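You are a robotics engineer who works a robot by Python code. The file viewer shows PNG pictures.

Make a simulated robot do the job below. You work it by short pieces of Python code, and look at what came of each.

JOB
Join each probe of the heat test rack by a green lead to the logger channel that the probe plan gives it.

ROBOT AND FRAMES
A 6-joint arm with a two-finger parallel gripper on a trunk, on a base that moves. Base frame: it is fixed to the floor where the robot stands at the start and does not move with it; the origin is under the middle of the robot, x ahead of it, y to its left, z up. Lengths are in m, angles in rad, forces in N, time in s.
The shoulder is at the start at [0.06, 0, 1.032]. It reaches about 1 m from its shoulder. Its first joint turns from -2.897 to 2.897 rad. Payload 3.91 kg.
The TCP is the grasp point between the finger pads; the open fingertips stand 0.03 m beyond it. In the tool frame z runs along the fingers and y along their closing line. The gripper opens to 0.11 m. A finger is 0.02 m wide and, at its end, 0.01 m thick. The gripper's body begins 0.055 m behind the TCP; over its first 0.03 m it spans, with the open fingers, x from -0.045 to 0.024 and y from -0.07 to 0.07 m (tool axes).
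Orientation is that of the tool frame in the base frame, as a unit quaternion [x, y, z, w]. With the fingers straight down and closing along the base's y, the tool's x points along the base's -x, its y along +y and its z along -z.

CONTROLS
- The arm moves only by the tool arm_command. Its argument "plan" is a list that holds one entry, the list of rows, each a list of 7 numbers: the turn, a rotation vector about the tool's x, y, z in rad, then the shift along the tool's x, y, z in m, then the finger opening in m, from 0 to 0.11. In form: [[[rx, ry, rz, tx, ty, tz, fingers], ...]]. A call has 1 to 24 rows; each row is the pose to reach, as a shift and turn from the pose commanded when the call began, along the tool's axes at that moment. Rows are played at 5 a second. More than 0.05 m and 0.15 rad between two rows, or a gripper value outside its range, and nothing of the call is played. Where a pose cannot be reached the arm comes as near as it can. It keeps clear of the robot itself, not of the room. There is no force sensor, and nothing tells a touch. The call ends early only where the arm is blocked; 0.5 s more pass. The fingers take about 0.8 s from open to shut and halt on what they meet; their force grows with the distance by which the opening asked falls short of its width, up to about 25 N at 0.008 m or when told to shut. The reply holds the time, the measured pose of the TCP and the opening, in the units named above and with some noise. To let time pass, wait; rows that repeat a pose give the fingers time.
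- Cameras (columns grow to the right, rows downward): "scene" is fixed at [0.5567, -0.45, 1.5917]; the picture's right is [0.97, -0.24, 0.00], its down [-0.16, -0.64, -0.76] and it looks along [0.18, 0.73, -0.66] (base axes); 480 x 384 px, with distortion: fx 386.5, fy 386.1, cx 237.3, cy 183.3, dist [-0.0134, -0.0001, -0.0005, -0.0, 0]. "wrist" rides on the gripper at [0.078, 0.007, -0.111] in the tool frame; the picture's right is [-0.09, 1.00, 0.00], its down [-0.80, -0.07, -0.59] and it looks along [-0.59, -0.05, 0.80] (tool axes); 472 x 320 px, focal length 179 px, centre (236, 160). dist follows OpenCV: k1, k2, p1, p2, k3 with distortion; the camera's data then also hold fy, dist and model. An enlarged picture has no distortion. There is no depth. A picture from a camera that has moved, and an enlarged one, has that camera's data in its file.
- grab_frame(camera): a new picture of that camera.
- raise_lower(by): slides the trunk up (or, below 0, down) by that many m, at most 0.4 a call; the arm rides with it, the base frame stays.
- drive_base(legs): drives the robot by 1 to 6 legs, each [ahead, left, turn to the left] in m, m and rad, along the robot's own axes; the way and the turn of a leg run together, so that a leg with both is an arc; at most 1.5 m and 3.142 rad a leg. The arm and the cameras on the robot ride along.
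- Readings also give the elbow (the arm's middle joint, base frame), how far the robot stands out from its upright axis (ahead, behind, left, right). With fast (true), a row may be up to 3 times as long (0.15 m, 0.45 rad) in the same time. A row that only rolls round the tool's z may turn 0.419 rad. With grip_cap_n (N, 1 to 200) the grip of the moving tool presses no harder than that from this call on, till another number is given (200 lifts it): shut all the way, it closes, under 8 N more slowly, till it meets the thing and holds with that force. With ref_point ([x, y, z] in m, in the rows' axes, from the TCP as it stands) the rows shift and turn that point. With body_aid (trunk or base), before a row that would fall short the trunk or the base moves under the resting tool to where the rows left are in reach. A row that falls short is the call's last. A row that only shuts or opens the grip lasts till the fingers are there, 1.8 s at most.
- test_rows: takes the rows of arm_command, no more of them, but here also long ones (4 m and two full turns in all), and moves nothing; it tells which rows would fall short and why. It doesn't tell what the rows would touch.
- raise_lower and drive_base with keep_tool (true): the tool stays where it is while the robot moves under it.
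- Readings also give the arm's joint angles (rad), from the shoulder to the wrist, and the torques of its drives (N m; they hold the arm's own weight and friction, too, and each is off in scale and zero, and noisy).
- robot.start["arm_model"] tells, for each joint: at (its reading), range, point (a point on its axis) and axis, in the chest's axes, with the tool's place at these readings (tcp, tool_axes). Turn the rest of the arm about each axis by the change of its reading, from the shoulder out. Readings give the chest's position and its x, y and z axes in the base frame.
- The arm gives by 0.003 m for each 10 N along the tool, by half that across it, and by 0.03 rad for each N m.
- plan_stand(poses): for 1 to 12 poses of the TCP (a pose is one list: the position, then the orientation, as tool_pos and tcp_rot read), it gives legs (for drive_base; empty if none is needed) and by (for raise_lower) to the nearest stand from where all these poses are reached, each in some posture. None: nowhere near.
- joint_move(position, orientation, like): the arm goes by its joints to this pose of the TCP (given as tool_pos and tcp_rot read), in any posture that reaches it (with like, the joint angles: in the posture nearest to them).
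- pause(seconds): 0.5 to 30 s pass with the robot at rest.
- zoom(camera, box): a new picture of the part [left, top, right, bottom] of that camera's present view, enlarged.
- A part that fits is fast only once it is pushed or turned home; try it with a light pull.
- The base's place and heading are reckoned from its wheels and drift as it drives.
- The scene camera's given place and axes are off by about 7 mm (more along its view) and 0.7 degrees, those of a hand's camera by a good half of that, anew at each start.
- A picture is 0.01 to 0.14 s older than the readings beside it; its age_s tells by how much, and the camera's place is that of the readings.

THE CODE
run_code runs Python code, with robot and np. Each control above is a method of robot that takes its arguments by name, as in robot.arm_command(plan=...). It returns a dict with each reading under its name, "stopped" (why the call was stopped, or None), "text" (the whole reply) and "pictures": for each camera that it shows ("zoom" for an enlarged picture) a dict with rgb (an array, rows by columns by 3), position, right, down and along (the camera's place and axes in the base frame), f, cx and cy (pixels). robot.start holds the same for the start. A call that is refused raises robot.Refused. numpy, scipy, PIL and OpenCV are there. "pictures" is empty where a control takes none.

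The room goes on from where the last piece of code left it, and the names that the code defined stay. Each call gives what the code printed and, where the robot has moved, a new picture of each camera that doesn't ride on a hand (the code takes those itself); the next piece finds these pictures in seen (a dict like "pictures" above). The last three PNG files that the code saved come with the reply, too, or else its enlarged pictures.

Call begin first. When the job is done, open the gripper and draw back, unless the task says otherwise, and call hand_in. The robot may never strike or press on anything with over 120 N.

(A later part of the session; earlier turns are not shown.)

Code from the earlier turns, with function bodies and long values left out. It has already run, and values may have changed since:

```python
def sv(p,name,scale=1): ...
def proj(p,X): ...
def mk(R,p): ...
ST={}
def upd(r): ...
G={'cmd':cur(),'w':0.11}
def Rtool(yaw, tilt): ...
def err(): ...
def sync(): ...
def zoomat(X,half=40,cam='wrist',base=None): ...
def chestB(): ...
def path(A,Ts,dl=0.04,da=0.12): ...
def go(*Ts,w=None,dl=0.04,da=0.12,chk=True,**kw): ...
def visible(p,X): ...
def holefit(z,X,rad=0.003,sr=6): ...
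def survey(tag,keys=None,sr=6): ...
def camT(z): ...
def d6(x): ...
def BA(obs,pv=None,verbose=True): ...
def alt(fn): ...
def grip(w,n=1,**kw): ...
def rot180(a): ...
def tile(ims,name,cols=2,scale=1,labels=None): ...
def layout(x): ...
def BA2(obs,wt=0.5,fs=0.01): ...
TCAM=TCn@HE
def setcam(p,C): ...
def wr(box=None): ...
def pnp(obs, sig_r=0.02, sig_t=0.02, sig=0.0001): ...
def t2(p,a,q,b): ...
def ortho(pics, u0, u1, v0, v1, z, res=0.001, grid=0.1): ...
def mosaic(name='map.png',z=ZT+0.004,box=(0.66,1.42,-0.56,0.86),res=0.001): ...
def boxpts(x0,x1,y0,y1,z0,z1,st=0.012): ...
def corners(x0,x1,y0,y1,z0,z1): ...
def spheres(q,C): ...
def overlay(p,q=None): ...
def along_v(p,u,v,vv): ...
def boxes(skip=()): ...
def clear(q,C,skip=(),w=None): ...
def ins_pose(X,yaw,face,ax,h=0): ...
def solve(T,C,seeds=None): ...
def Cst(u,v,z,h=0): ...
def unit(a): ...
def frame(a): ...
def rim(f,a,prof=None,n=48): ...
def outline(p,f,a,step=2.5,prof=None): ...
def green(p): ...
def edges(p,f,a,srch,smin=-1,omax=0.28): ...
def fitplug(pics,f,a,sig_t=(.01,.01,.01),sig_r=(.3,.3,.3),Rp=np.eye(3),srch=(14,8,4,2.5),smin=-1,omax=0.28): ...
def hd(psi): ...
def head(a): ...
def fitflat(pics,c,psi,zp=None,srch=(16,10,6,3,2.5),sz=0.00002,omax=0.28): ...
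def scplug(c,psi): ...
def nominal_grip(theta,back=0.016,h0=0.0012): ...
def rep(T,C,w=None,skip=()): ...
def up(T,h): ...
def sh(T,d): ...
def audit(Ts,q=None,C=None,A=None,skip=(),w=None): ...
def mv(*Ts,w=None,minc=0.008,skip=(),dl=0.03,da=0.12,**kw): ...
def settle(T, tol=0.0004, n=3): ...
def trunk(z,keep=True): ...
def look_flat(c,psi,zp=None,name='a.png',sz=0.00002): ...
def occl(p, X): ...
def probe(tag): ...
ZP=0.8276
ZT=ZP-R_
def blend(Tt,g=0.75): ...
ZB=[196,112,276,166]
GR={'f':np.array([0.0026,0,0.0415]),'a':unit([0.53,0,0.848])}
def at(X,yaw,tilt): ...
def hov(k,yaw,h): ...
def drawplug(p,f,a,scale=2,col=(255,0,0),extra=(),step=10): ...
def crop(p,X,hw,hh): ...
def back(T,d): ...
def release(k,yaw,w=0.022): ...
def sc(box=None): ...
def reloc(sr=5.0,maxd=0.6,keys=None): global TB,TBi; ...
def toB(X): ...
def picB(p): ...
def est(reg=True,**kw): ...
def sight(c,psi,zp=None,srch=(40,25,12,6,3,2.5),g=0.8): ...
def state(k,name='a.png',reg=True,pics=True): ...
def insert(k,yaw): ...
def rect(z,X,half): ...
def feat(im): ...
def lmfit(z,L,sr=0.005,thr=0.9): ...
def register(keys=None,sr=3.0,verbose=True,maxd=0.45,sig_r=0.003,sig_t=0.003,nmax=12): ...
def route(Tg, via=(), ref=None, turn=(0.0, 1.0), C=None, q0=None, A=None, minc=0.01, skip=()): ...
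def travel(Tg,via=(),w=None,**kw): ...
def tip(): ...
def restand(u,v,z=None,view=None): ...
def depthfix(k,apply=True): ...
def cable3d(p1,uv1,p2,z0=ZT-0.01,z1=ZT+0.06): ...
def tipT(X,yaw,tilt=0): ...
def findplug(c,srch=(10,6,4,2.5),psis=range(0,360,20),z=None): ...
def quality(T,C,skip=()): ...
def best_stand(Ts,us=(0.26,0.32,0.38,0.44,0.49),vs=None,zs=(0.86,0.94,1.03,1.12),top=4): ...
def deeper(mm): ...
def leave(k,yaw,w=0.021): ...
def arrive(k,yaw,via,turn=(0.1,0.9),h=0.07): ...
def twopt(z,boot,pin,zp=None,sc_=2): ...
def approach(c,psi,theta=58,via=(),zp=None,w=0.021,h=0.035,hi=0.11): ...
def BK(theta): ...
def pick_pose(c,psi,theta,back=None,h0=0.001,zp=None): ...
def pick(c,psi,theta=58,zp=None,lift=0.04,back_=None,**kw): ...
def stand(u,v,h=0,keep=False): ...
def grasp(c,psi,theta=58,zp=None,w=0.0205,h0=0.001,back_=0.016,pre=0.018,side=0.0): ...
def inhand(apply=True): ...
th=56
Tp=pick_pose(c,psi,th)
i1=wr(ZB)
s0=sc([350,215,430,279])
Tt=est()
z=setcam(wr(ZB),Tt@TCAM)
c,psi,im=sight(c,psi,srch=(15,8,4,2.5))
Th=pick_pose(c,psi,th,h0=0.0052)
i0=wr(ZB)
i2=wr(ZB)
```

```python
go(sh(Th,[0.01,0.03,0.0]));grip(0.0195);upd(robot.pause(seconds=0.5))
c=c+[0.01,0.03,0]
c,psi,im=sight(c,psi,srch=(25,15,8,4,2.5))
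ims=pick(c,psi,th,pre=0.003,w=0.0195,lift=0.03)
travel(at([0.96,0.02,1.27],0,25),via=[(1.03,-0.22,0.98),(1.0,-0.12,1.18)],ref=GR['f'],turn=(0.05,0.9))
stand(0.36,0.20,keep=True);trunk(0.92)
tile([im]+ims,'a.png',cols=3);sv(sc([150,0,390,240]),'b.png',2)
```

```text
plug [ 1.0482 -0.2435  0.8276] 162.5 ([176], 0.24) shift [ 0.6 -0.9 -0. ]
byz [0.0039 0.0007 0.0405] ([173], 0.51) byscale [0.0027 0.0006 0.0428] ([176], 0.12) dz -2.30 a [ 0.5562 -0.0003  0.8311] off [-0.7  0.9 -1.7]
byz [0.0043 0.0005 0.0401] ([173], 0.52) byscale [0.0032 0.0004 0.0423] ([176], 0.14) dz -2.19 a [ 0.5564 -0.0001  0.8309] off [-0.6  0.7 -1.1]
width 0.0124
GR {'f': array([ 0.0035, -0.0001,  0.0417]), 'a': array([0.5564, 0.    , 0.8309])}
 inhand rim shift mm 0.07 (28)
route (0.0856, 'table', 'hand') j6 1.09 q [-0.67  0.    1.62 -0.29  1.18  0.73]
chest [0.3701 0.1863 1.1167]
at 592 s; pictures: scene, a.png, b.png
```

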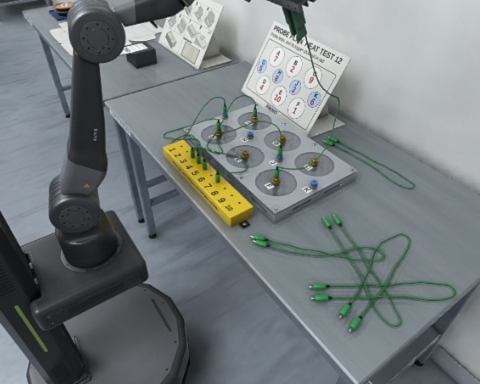

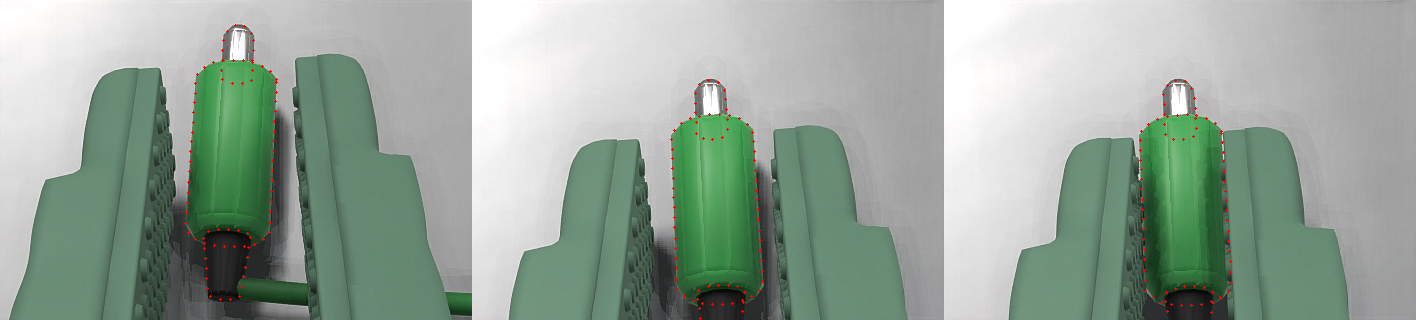

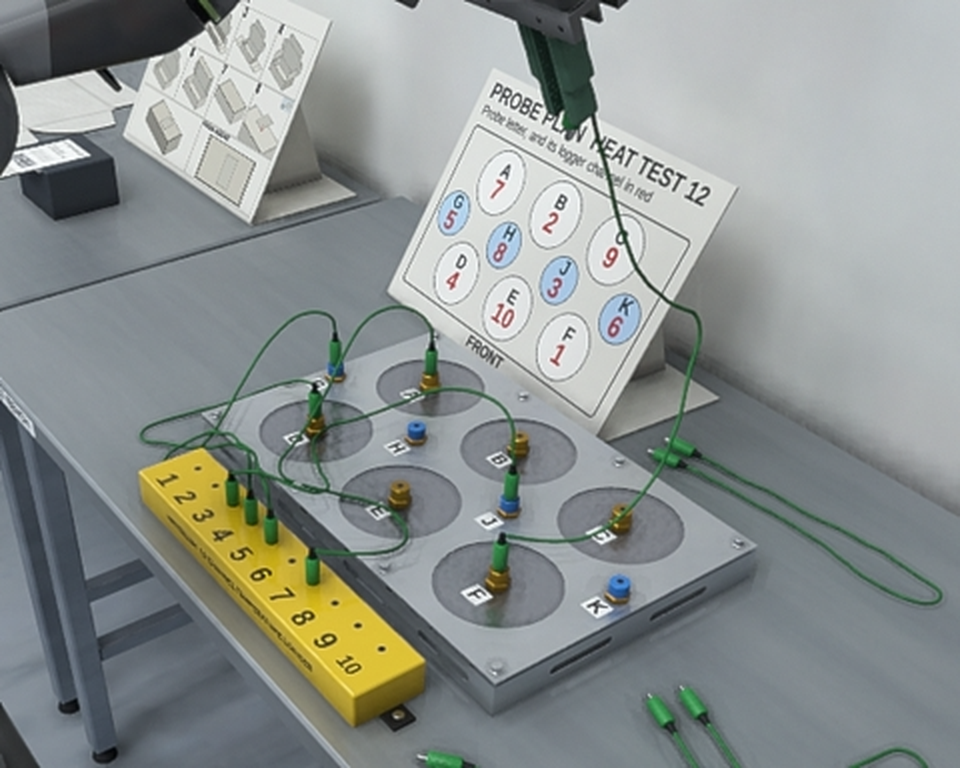

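```python
reloc(maxd=0.7,sr=6)
mv(at([0.84,0.04,1.27],0,32),at([0.86,0.22,1.22],0,33),dl=0.025)
i0=sc([150,0,390,240])
travel(at([0.785,0.325,1.02],0,33.8),via=[(0.84,0.31,1.12)],ref=GR['f'])
reloc(sr=4)
arrive('1',0,[(0.785,0.329,0.96)],h=0.06)
tile([i0,sc([150,70,330,214]),wr()],'b.png',scale=1.4)
```

```text
reg K,C,lC,B,lA 0.02 true-read [-3.26    9.1806  1.2502] [-0.0177  0.0649  0.3108]
route (0.2025, 'plug3', 'hand') j6 0.89 q [-0.76 -0.08  1.94 -0.5   0.89  0.98]
reg d2,d3,1,2,d4,d5,d6,6,d7,lD,d8,E 0.02 true-read [-1.2181 -0.7095 -0.6757] [-0.0815  0.0451 -0.0017]
route (0.1081, 'plug3', 'hand') j6 0.55 q [-0.7   0.1   2.13 -0.73  0.55  1.25]
 inhand rim shift mm -0.23 (27)
 depthfix: boot not clear [ 3.   3.2  6.4  5.3  4.5  2.5 -2.4]
 face-hole [ 1.16  0.25 25.06] cmd z 22.2 axis [ 0.002 -0.004] w 0.0124 tq [-7.42 -4.18] reg d1,d2,d3,1,2,d4,d5,d6,6,lG,lH 0.02
at 601 s; pictures: scene, a.png, b.png
```

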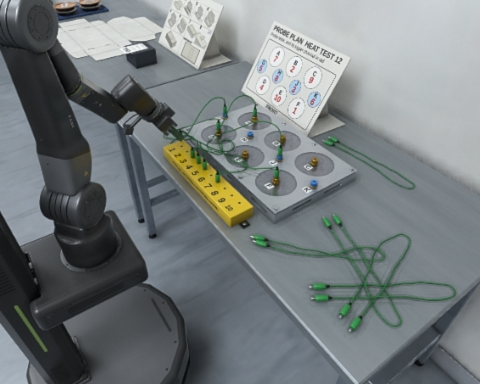

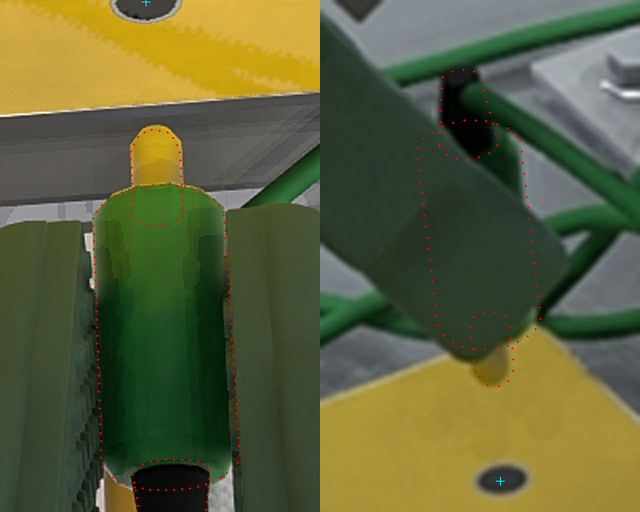

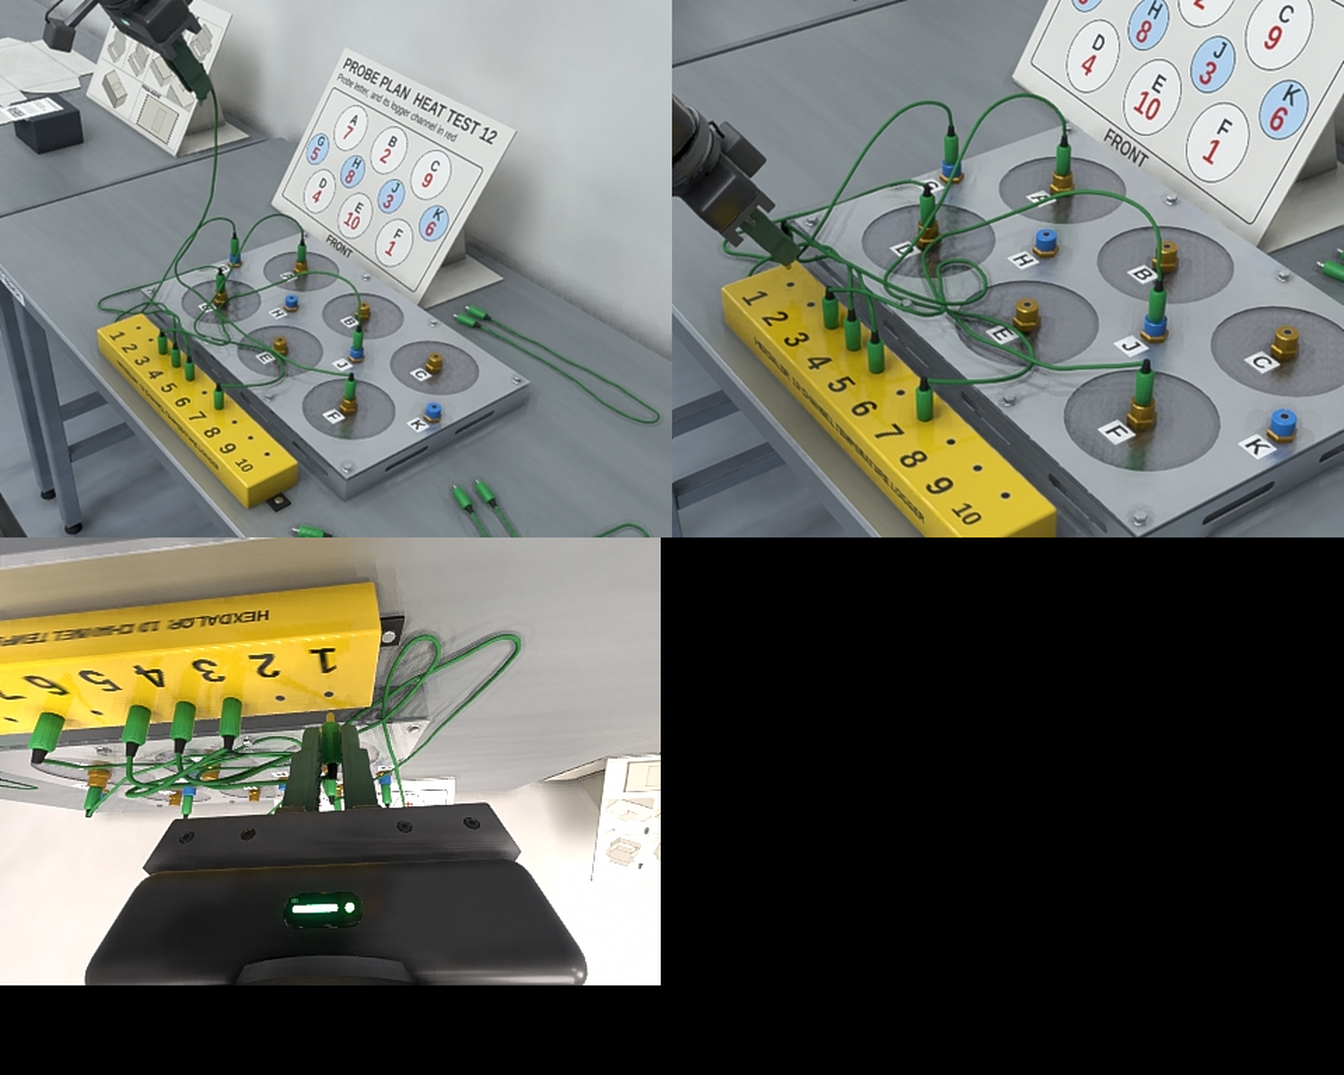

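```python
deeper(-0.3)
d=insert('1',0)
def overview():
    mv(up(G['cmd'],0.10));trunk(1.08)
    travel(mk(Rtool(0,0),[0.86,0.12,1.17]),w=0.11)
    sv(sc([150,70,350,230]),'b.png',2);sv(wr([120,30,360,193]),'c.png',2)
if abs(d[2])<0.8:
    leave('1',0);overview()
```

```text
inhand rim shift mm -0.03 (27)
 face-hole [ 0.9   0.25 25.22] cmd z 22.4 axis [ 0.002 -0.004] w 0.0124 tq [-7.42 -4.18] reg d1,d2,d3,1,2,d4,d5,d6,6,lG,lH 0.03
 face-hole [ 0.28 -0.12 12.23] cmd z 13.0 axis [-0.005  0.001] w 0.0124 tq [-7.56 -4.04] reg d1,d2,d3,1,2,d4,d5,d6,6,lG 0.03
 face-hole [ 0.23 -0.23  6.48] cmd z 4.5 axis [ 0.009 -0.003] w 0.0123 tq [-6.05 -1.56] reg d1,d2,d3,2,d4,d5,d6,6 0.02
 inhand rim shift mm -0.06 (28)
 face-hole [ 0.28 -0.19 -0.2 ] cmd z -5.5 axis [ 0.017 -0.004] w 0.0124 tq [-2.15  2.66] reg d1,d2,d3,2,d4,d5,d6,6 0.02
 face-hole [ 0.3 -0.2 -0.2] cmd z 0.8 axis [ 0.004 -0.002] w 0.0123 tq [-8.34 -3.82] reg d1,d2,d3,2,d4,d5,d6,6 0.03
 face-hole [ 0.2  -0.17 -0.17] cmd z -5.0 axis [ 0.016 -0.003] w 0.0123 tq [-2.74  2.11] reg d1,d2,d3,2,d4,d5,d6,6 0.02
 inhand rim shift mm -0.07 (28)
route (0.2144, 'plug1', 'hand') j6 0.47 q [ 0.01  0.34  1.45  0.    1.36 -0.02]
at 618 s; pictures: scene, a.png, b.png, c.png
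```

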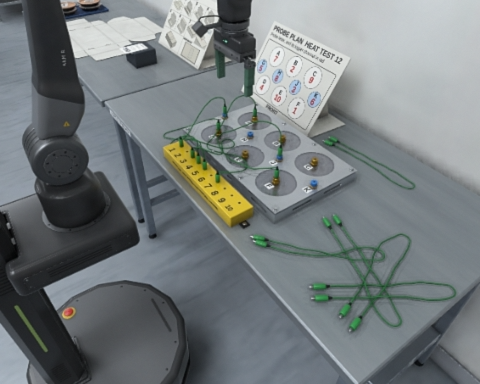

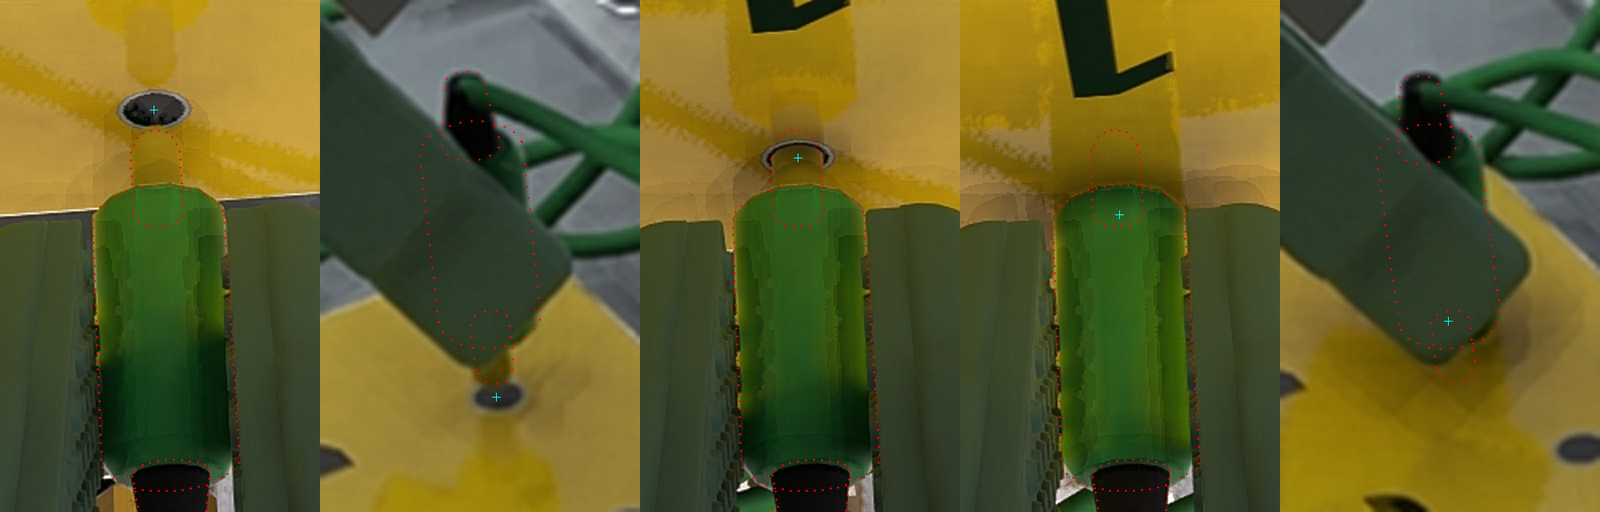

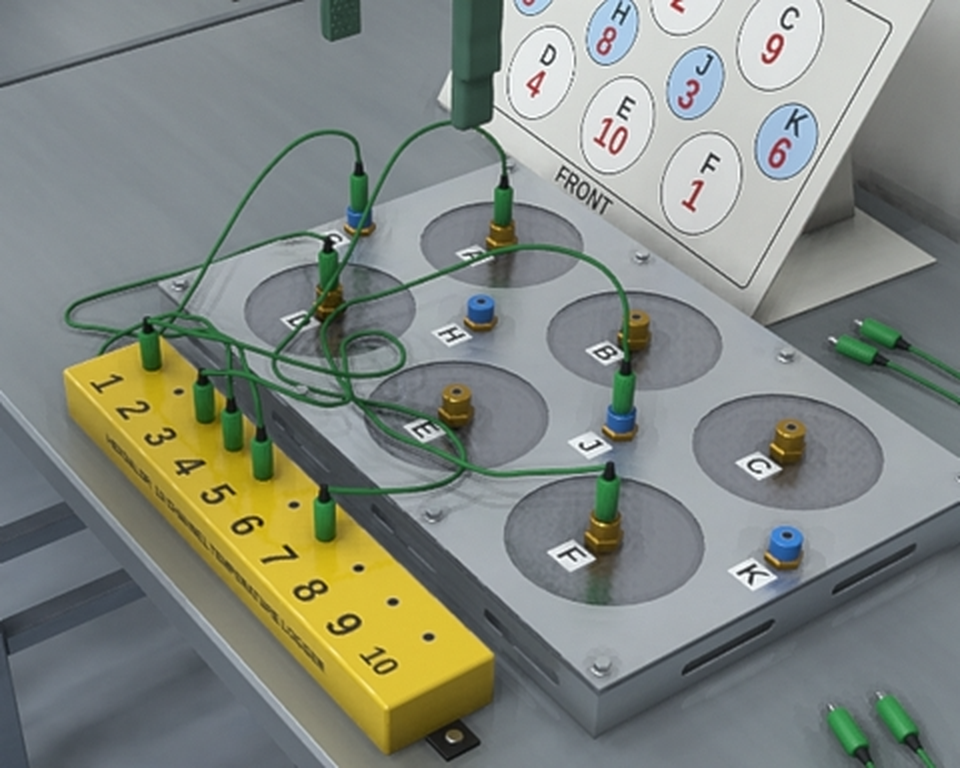

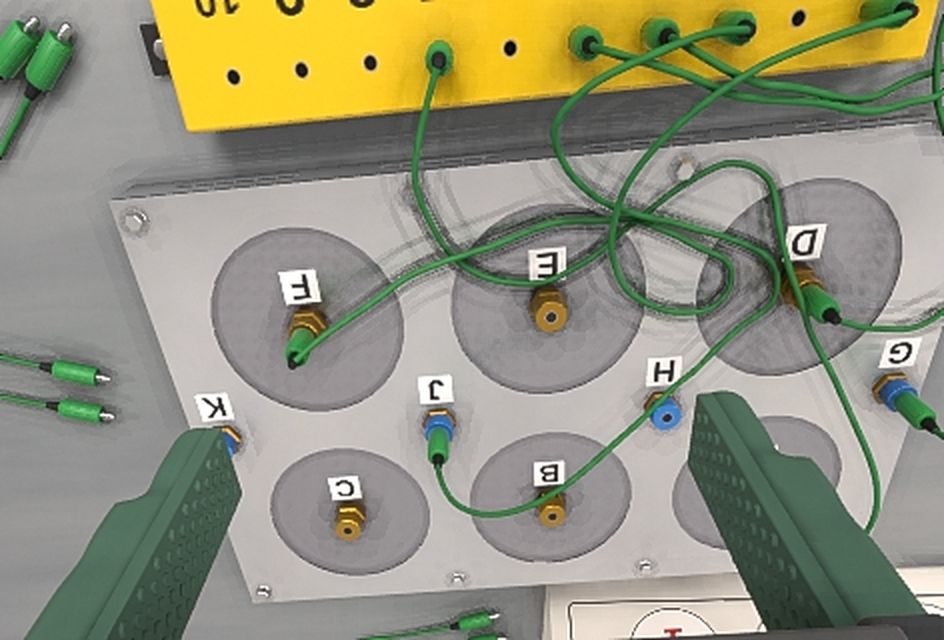

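```python
travel(mk(Rtool(0,0),[0.80,0.52,1.17]))
stand(0.38,-0.20);trunk(1.08);reloc(sr=6.0);print(chestB()[:3,3])
def topmap(name,box,z=ZT+0.004,res=0.0005,grid=0.05):
    Tt=est();p=setcam(wr(),Tt@TCAM);pics=[p]
    u0,u1,v0,v1=box;uv=proj(p,np.array([[u,v,z] for u in(u0,u1) for v in(v0,v1)]))
    x0,y0=np.maximum(uv.min(0),0);x1,y1=np.minimum(uv.max(0),[472,200])
    for x in np.arange(x0,x1,130):
        for y in np.arange(y0,y1,88):
            x=min(x,472-140);pics.append(setcam(wr([x,y,x+140,y+95]),Tt@TCAM))
    sv({'rgb':ortho(pics,*box,z,res,grid)},name);return pics
travel(mk(Rtool(0,-25),[1.0,-0.30,1.08]),w=0.11)
PM=topmap('a.png',(0.70,1.15,-0.53,-0.04))
```

```text
route (0.3105, 'plugD', 'hand') j6 1.35 q [-0.86  0.46  1.28  0.    1.4   0.85]
chest [ 0.3816 -0.1876  1.0763]
reg d6,d5,d7,6,d4,d8,8,d3,d9,9,d2,d10 0.02 true-read [  1.1481 -10.2414   1.5829] [-0.0199 -0.0713  0.0359]
[ 0.3823 -0.1973  1.0763]
route (0.2449, 'plugF', 'hand') j6 1.41 q [ 0.06  0.9   0.86 -0.02  1.81 -0.06]
at 629 s; pictures: scene, a.png
```

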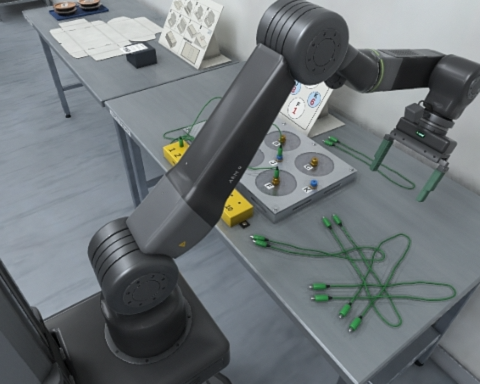

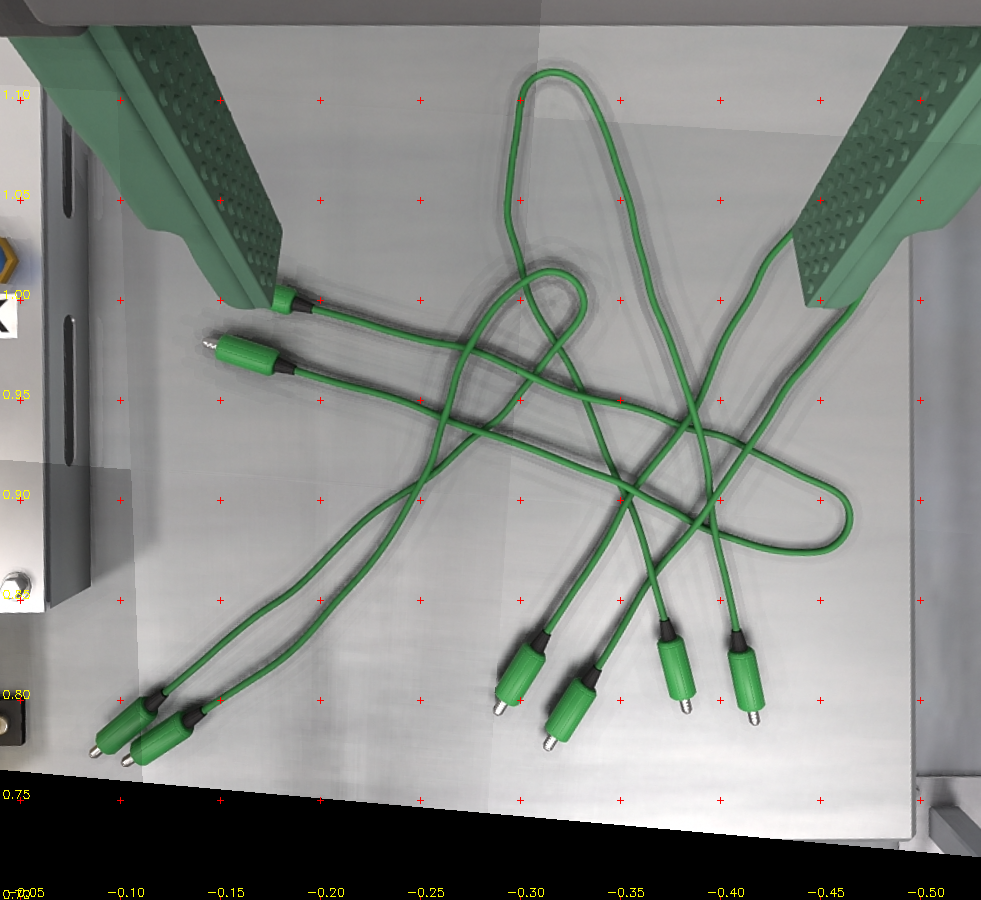

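```python
travel(tipT([1.055,-0.47,0.93],-32,0),w=0.06)
z=zoomat(np.array([1.05,-0.47,ZT]),half=50);sv({'rgb':ortho([z],1.0,1.1,-0.52,-0.42,ZT+0.002,0.00015,0.02)},'a.png');sv(wr(),'b.png',1.5)
```

```text
route (0.1942, 'table', 'hand') j6 1.21 q [0.32 1.04 0.89 0.   1.21 0.24]
at 631 s; pictures: scene, a.png, b.png
```

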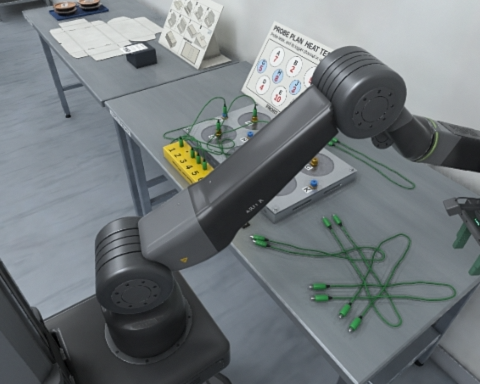

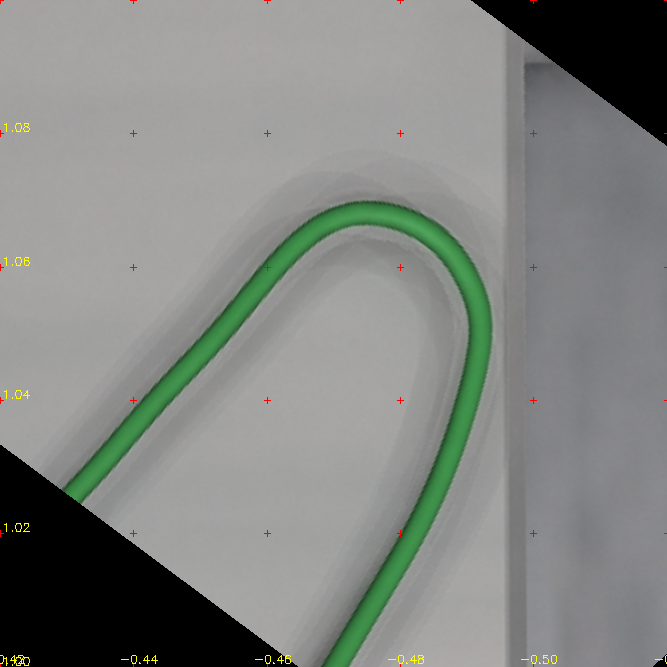

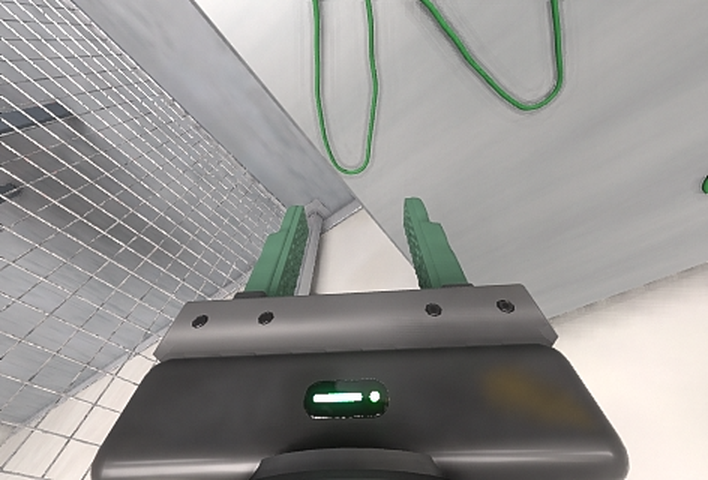

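```python
Xc=np.array([1.047,-0.4500,ZT+0.0002])
mv(tipT(Xc+[0,0,0.03],-41),w=0.014);blend(est(),0.7)
mv(tipT(Xc+[0,0,0.012],-41),dl=0.01);i0=wr(ZB)
go(tipT(Xc,-41),dl=0.006);grip(0.0,grip_cap_n=14);print(ST['width'],err())
mv(tipT([1.06,-0.45,0.86],-41,5),dl=0.008);print(ST['width'])
PB=[250,200,480,384];ims=[i0,sc(PB)]
mv(tipT([1.09,-0.445,0.93],-35,15),dl=0.008);ims.append(sc(PB));ims.append(wr())
tile(ims,'a.png',scale=1.5)
```

```text
0.0029 [-0.2906 -1.1723 -1.9     0.0576  0.0991 -0.0841]
0.0029
at 640 s; pictures: scene, a.png
```

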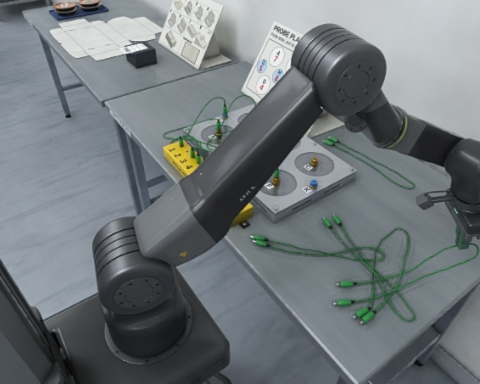

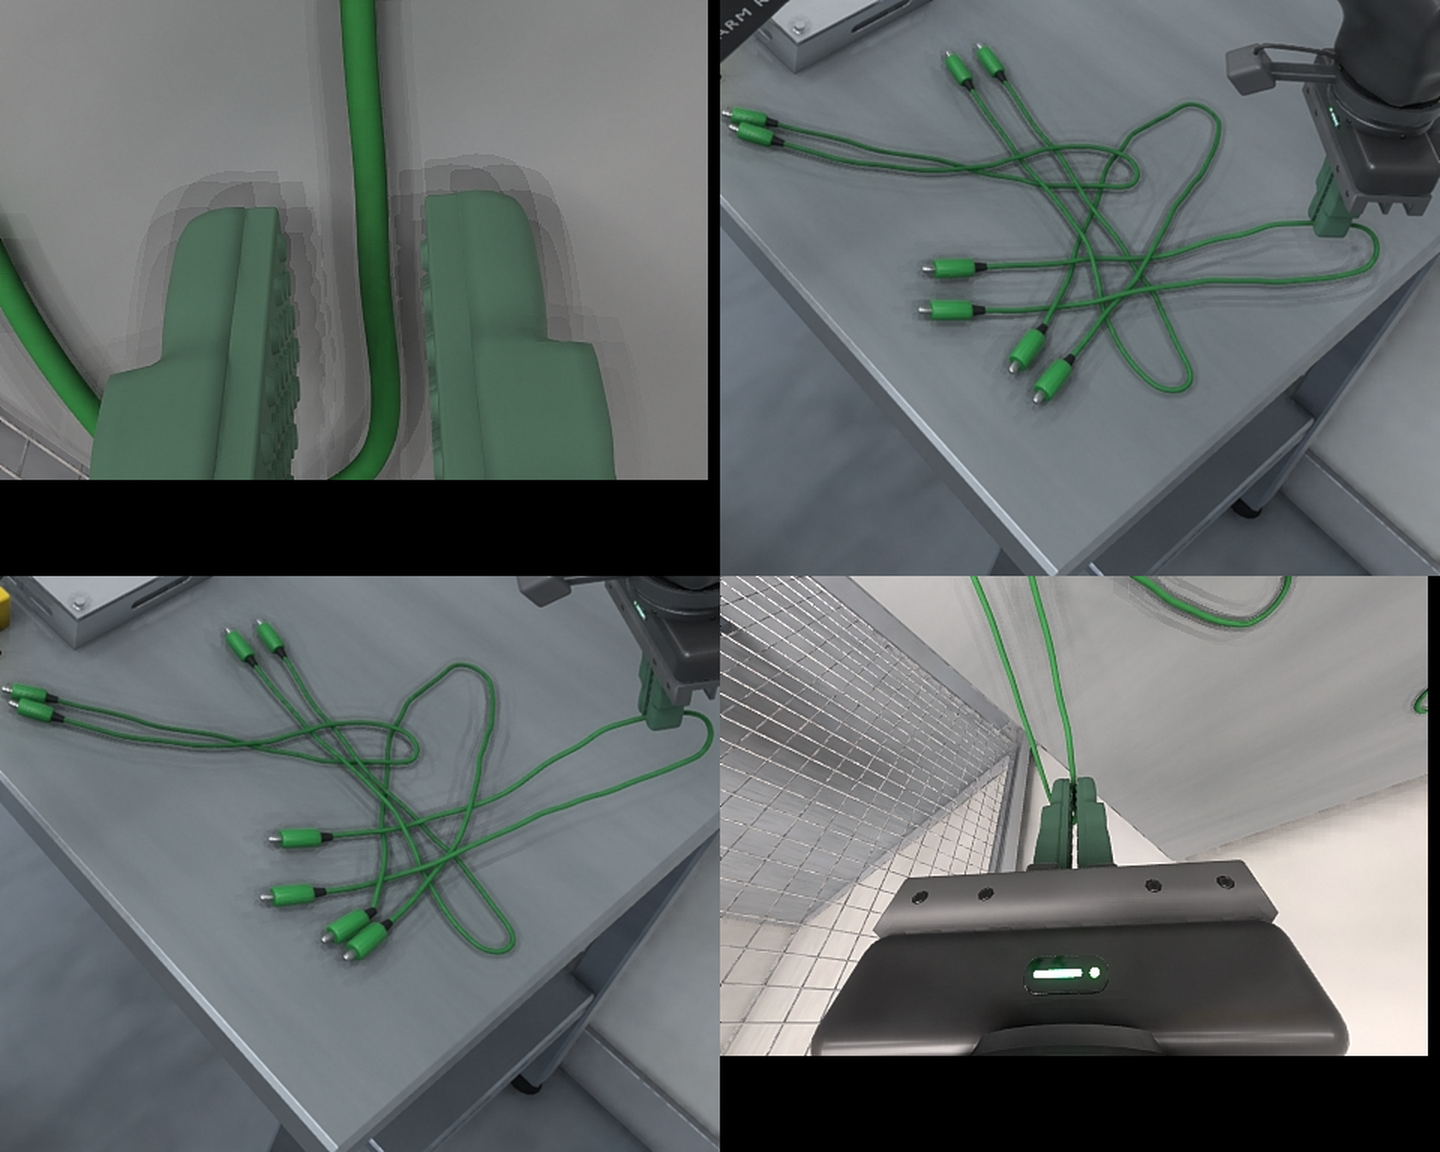

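```python
ims=[]
for X,t in(([1.08,-0.39,1.0],20),([1.08,-0.35,1.05],25),([1.08,-0.33,1.10],30),([1.08,-0.32,1.14],30)):
    mv(tipT(X,-25,t),dl=0.008);upd(robot.pause(seconds=0.5));ims.append(sc([250,160,480,344]))
print(ST['width']);tile(ims,'a.png',scale=1.5)
```

```text
0.0029
at 653 s; pictures: scene, a.png
```

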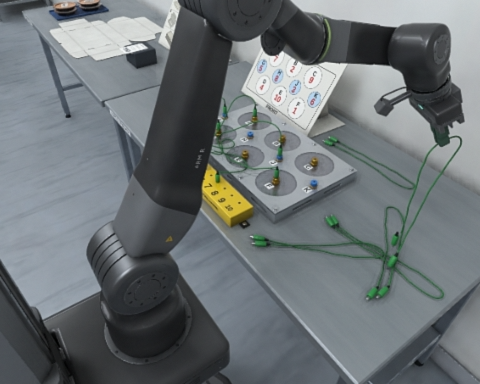

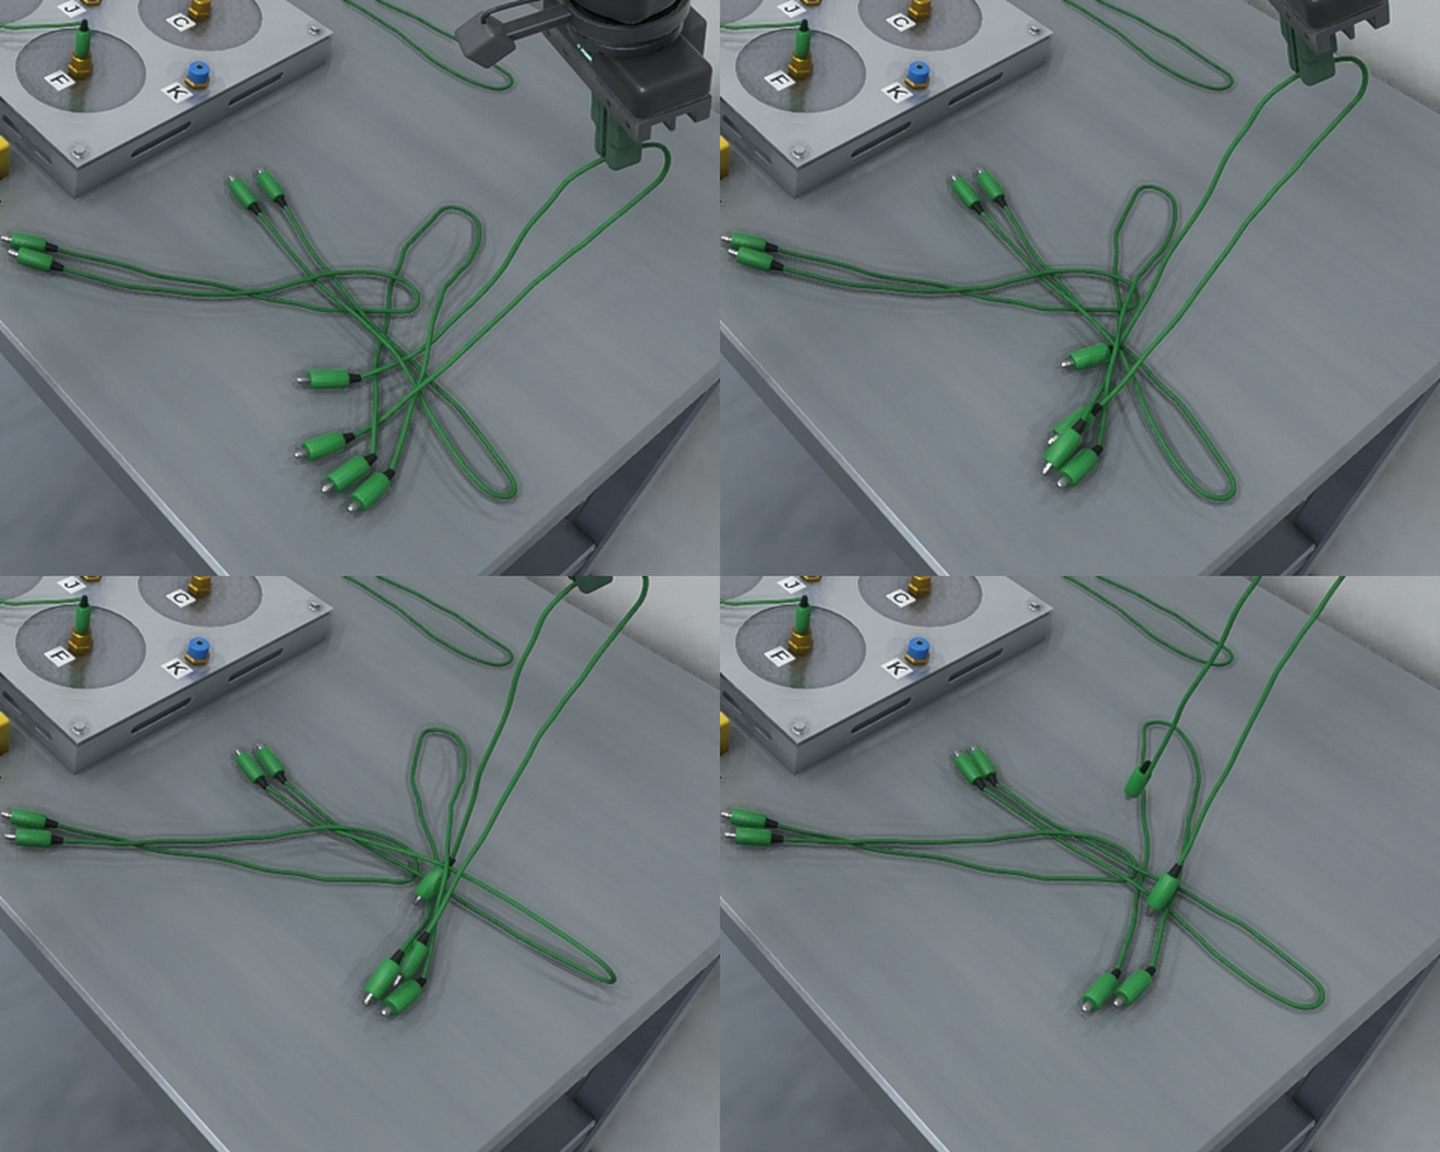

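```python
mv(tipT([1.06,-0.30,1.24],-15,35),tipT([0.95,-0.22,1.46],0,45),dl=0.012)
upd(robot.pause(seconds=2));s0=sc()
for v in(0.05,0.3,0.52):
    stand(0.38,v);upd(robot.pause(seconds=1.0))
print(ST['width']);s1=sc();tile([s0,s1],'a.png',scale=1.5);sv(wr(),'b.png',1.5)
```

```text
chest [0.3795 0.0491 1.0776]
chest [0.3822 0.2997 1.0774]
chest [0.3799 0.5119 1.0775]
0.0029
at 679 s; pictures: scene, a.png, b.png
```

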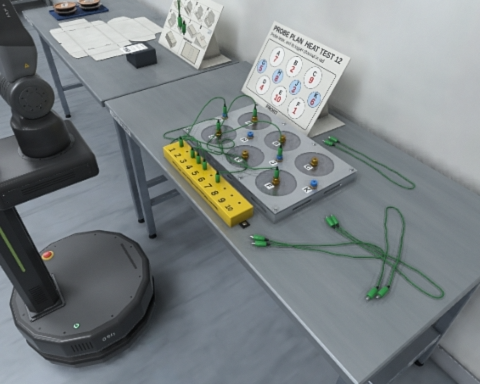

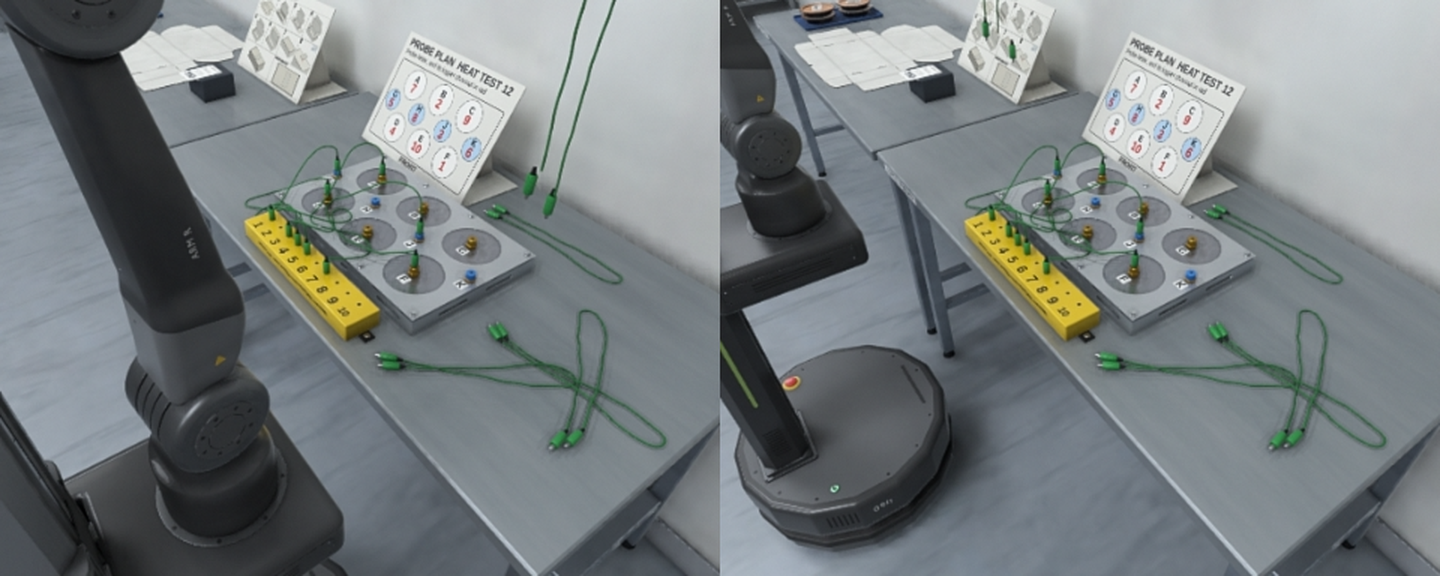

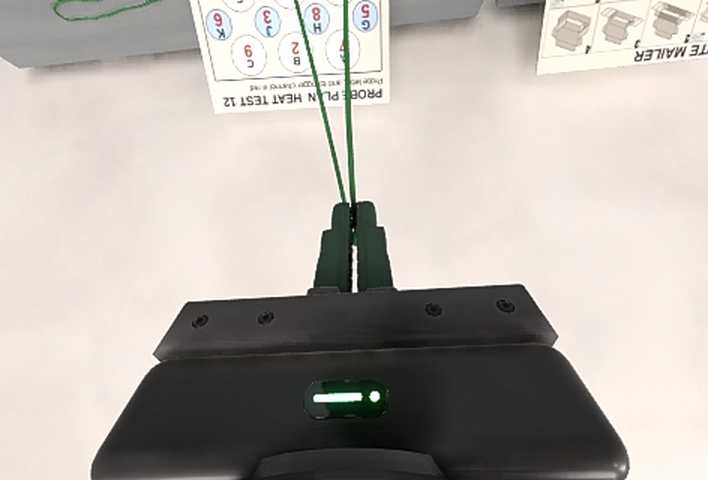

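```python
mv(tipT([0.84,0.62,1.38],0,40),tipT([0.83,0.62,1.17],0,30),dl=0.012);upd(robot.pause(seconds=2.5))
LB=[100,20,300,180];ims=[sc(LB)]
mv(tipT([0.84,0.62,1.14],0,30),tipT([0.93,0.62,1.11],0,25),tipT([1.02,0.62,1.05],0,20),dl=0.01);ims.append(sc(LB))
mv(tipT([1.10,0.62,0.95],0,10),tipT([1.135,0.62,0.87],0,5),dl=0.01);ims.append(sc(LB))
mv(tipT([1.14,0.62,ZT+0.004],0,0),dl=0.01);ims.append(sc(LB))
tile(ims,'a.png',scale=1.5)
```

```text
at 707 s; pictures: scene, a.png
```

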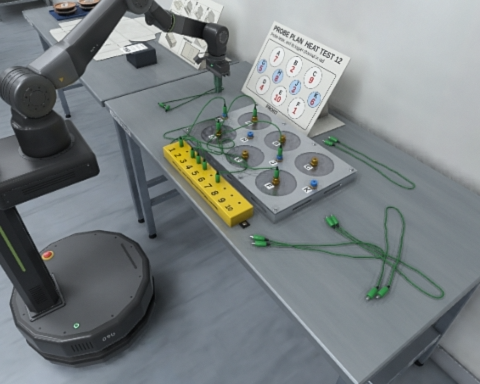

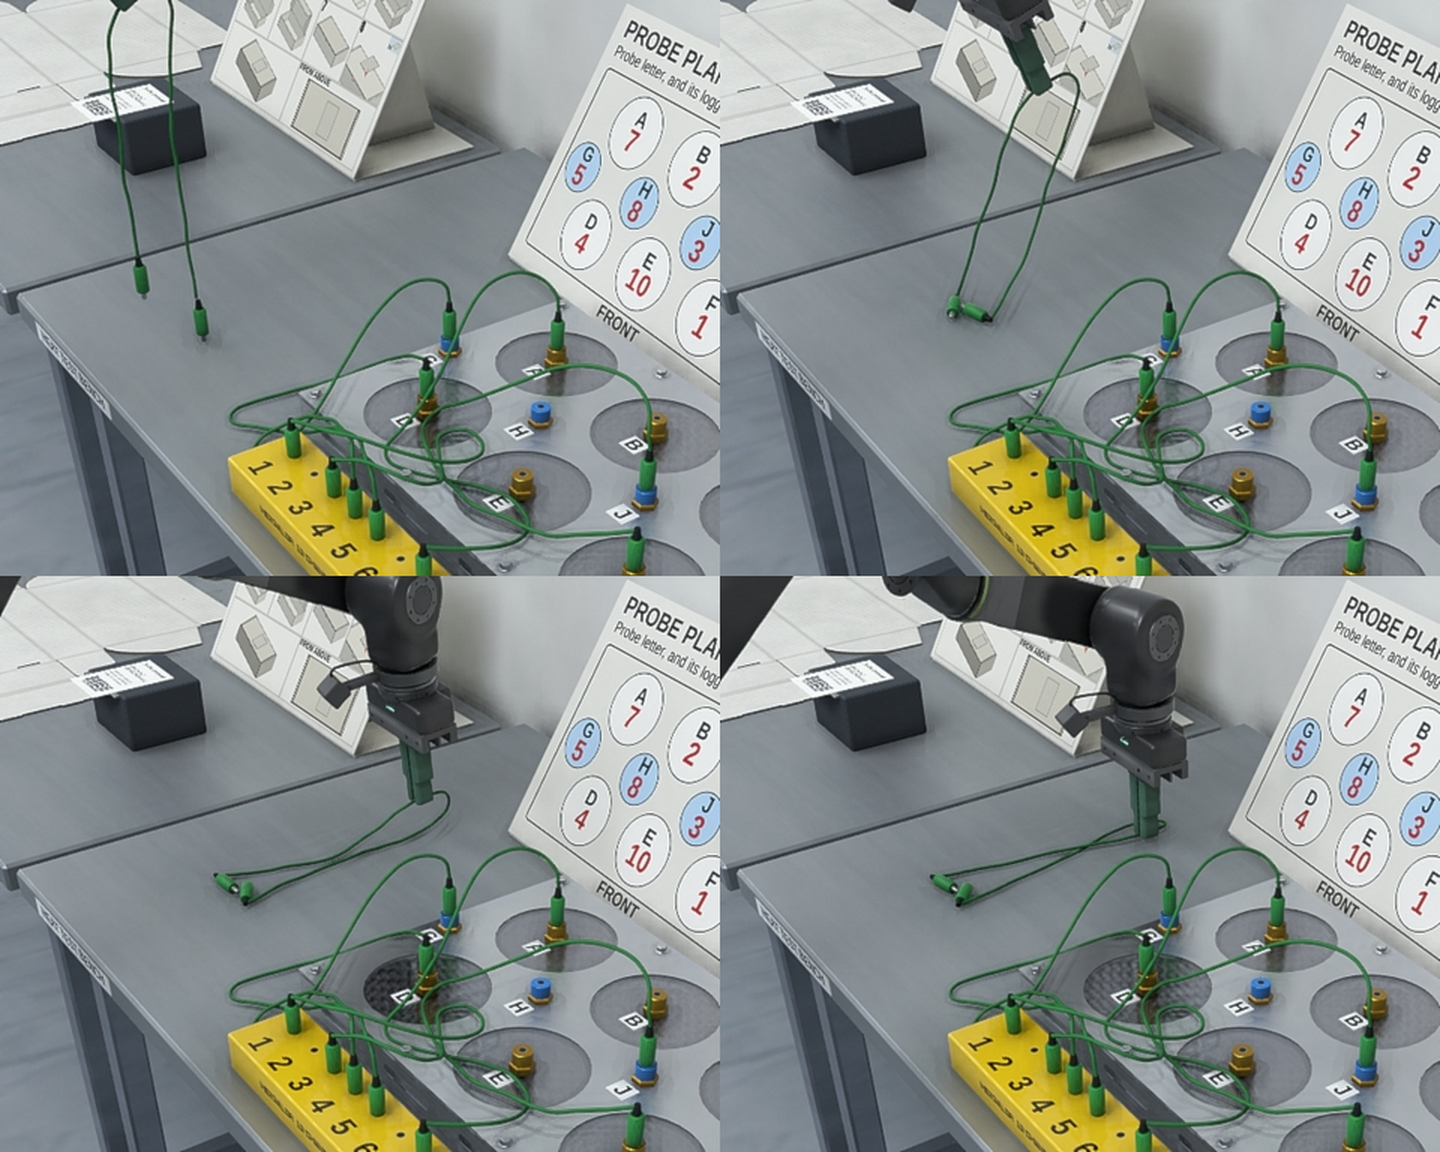

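```python
grip(0.012);upd(robot.pause(seconds=1.0))
go(up(G['cmd'],0.1),dl=0.02,grip_cap_n=200)
travel(mk(Rtool(-20,0),[0.86,0.42,1.12]),via=[(1.05,0.58,1.08)],w=0.11);reloc(sr=6)
travel(mk(Rtool(0,-20),[0.90,0.62,1.02]))
PW=wr();Tt=est();Z=setcam(zoomat(np.array([0.86,0.63,ZP]),half=50,base=PW),Tt@TCAM);sv(Z,'a.png',2);sv(PW,'b.png',1.5);sv(sc([110,60,270,188]),'c.png',1.5)
```

```text
route (0.1022, 'board3', 'hand') j6 1.22 q [0.06 0.36 1.57 0.   1.22 0.28]
reg d1,d2,2,d3,d4,d5,H,d6,d7,d8,d9,9 0.02 true-read [-3.1821 17.6553  0.8797] [-0.1324 -0.0264  0.475 ]
route (0.2115, 'plugG', 'hand') j6 1.23 q [-0.29  0.72  1.34  0.1   1.41  0.26]
at 717 s; pictures: scene, a.png, b.png, c.png
```

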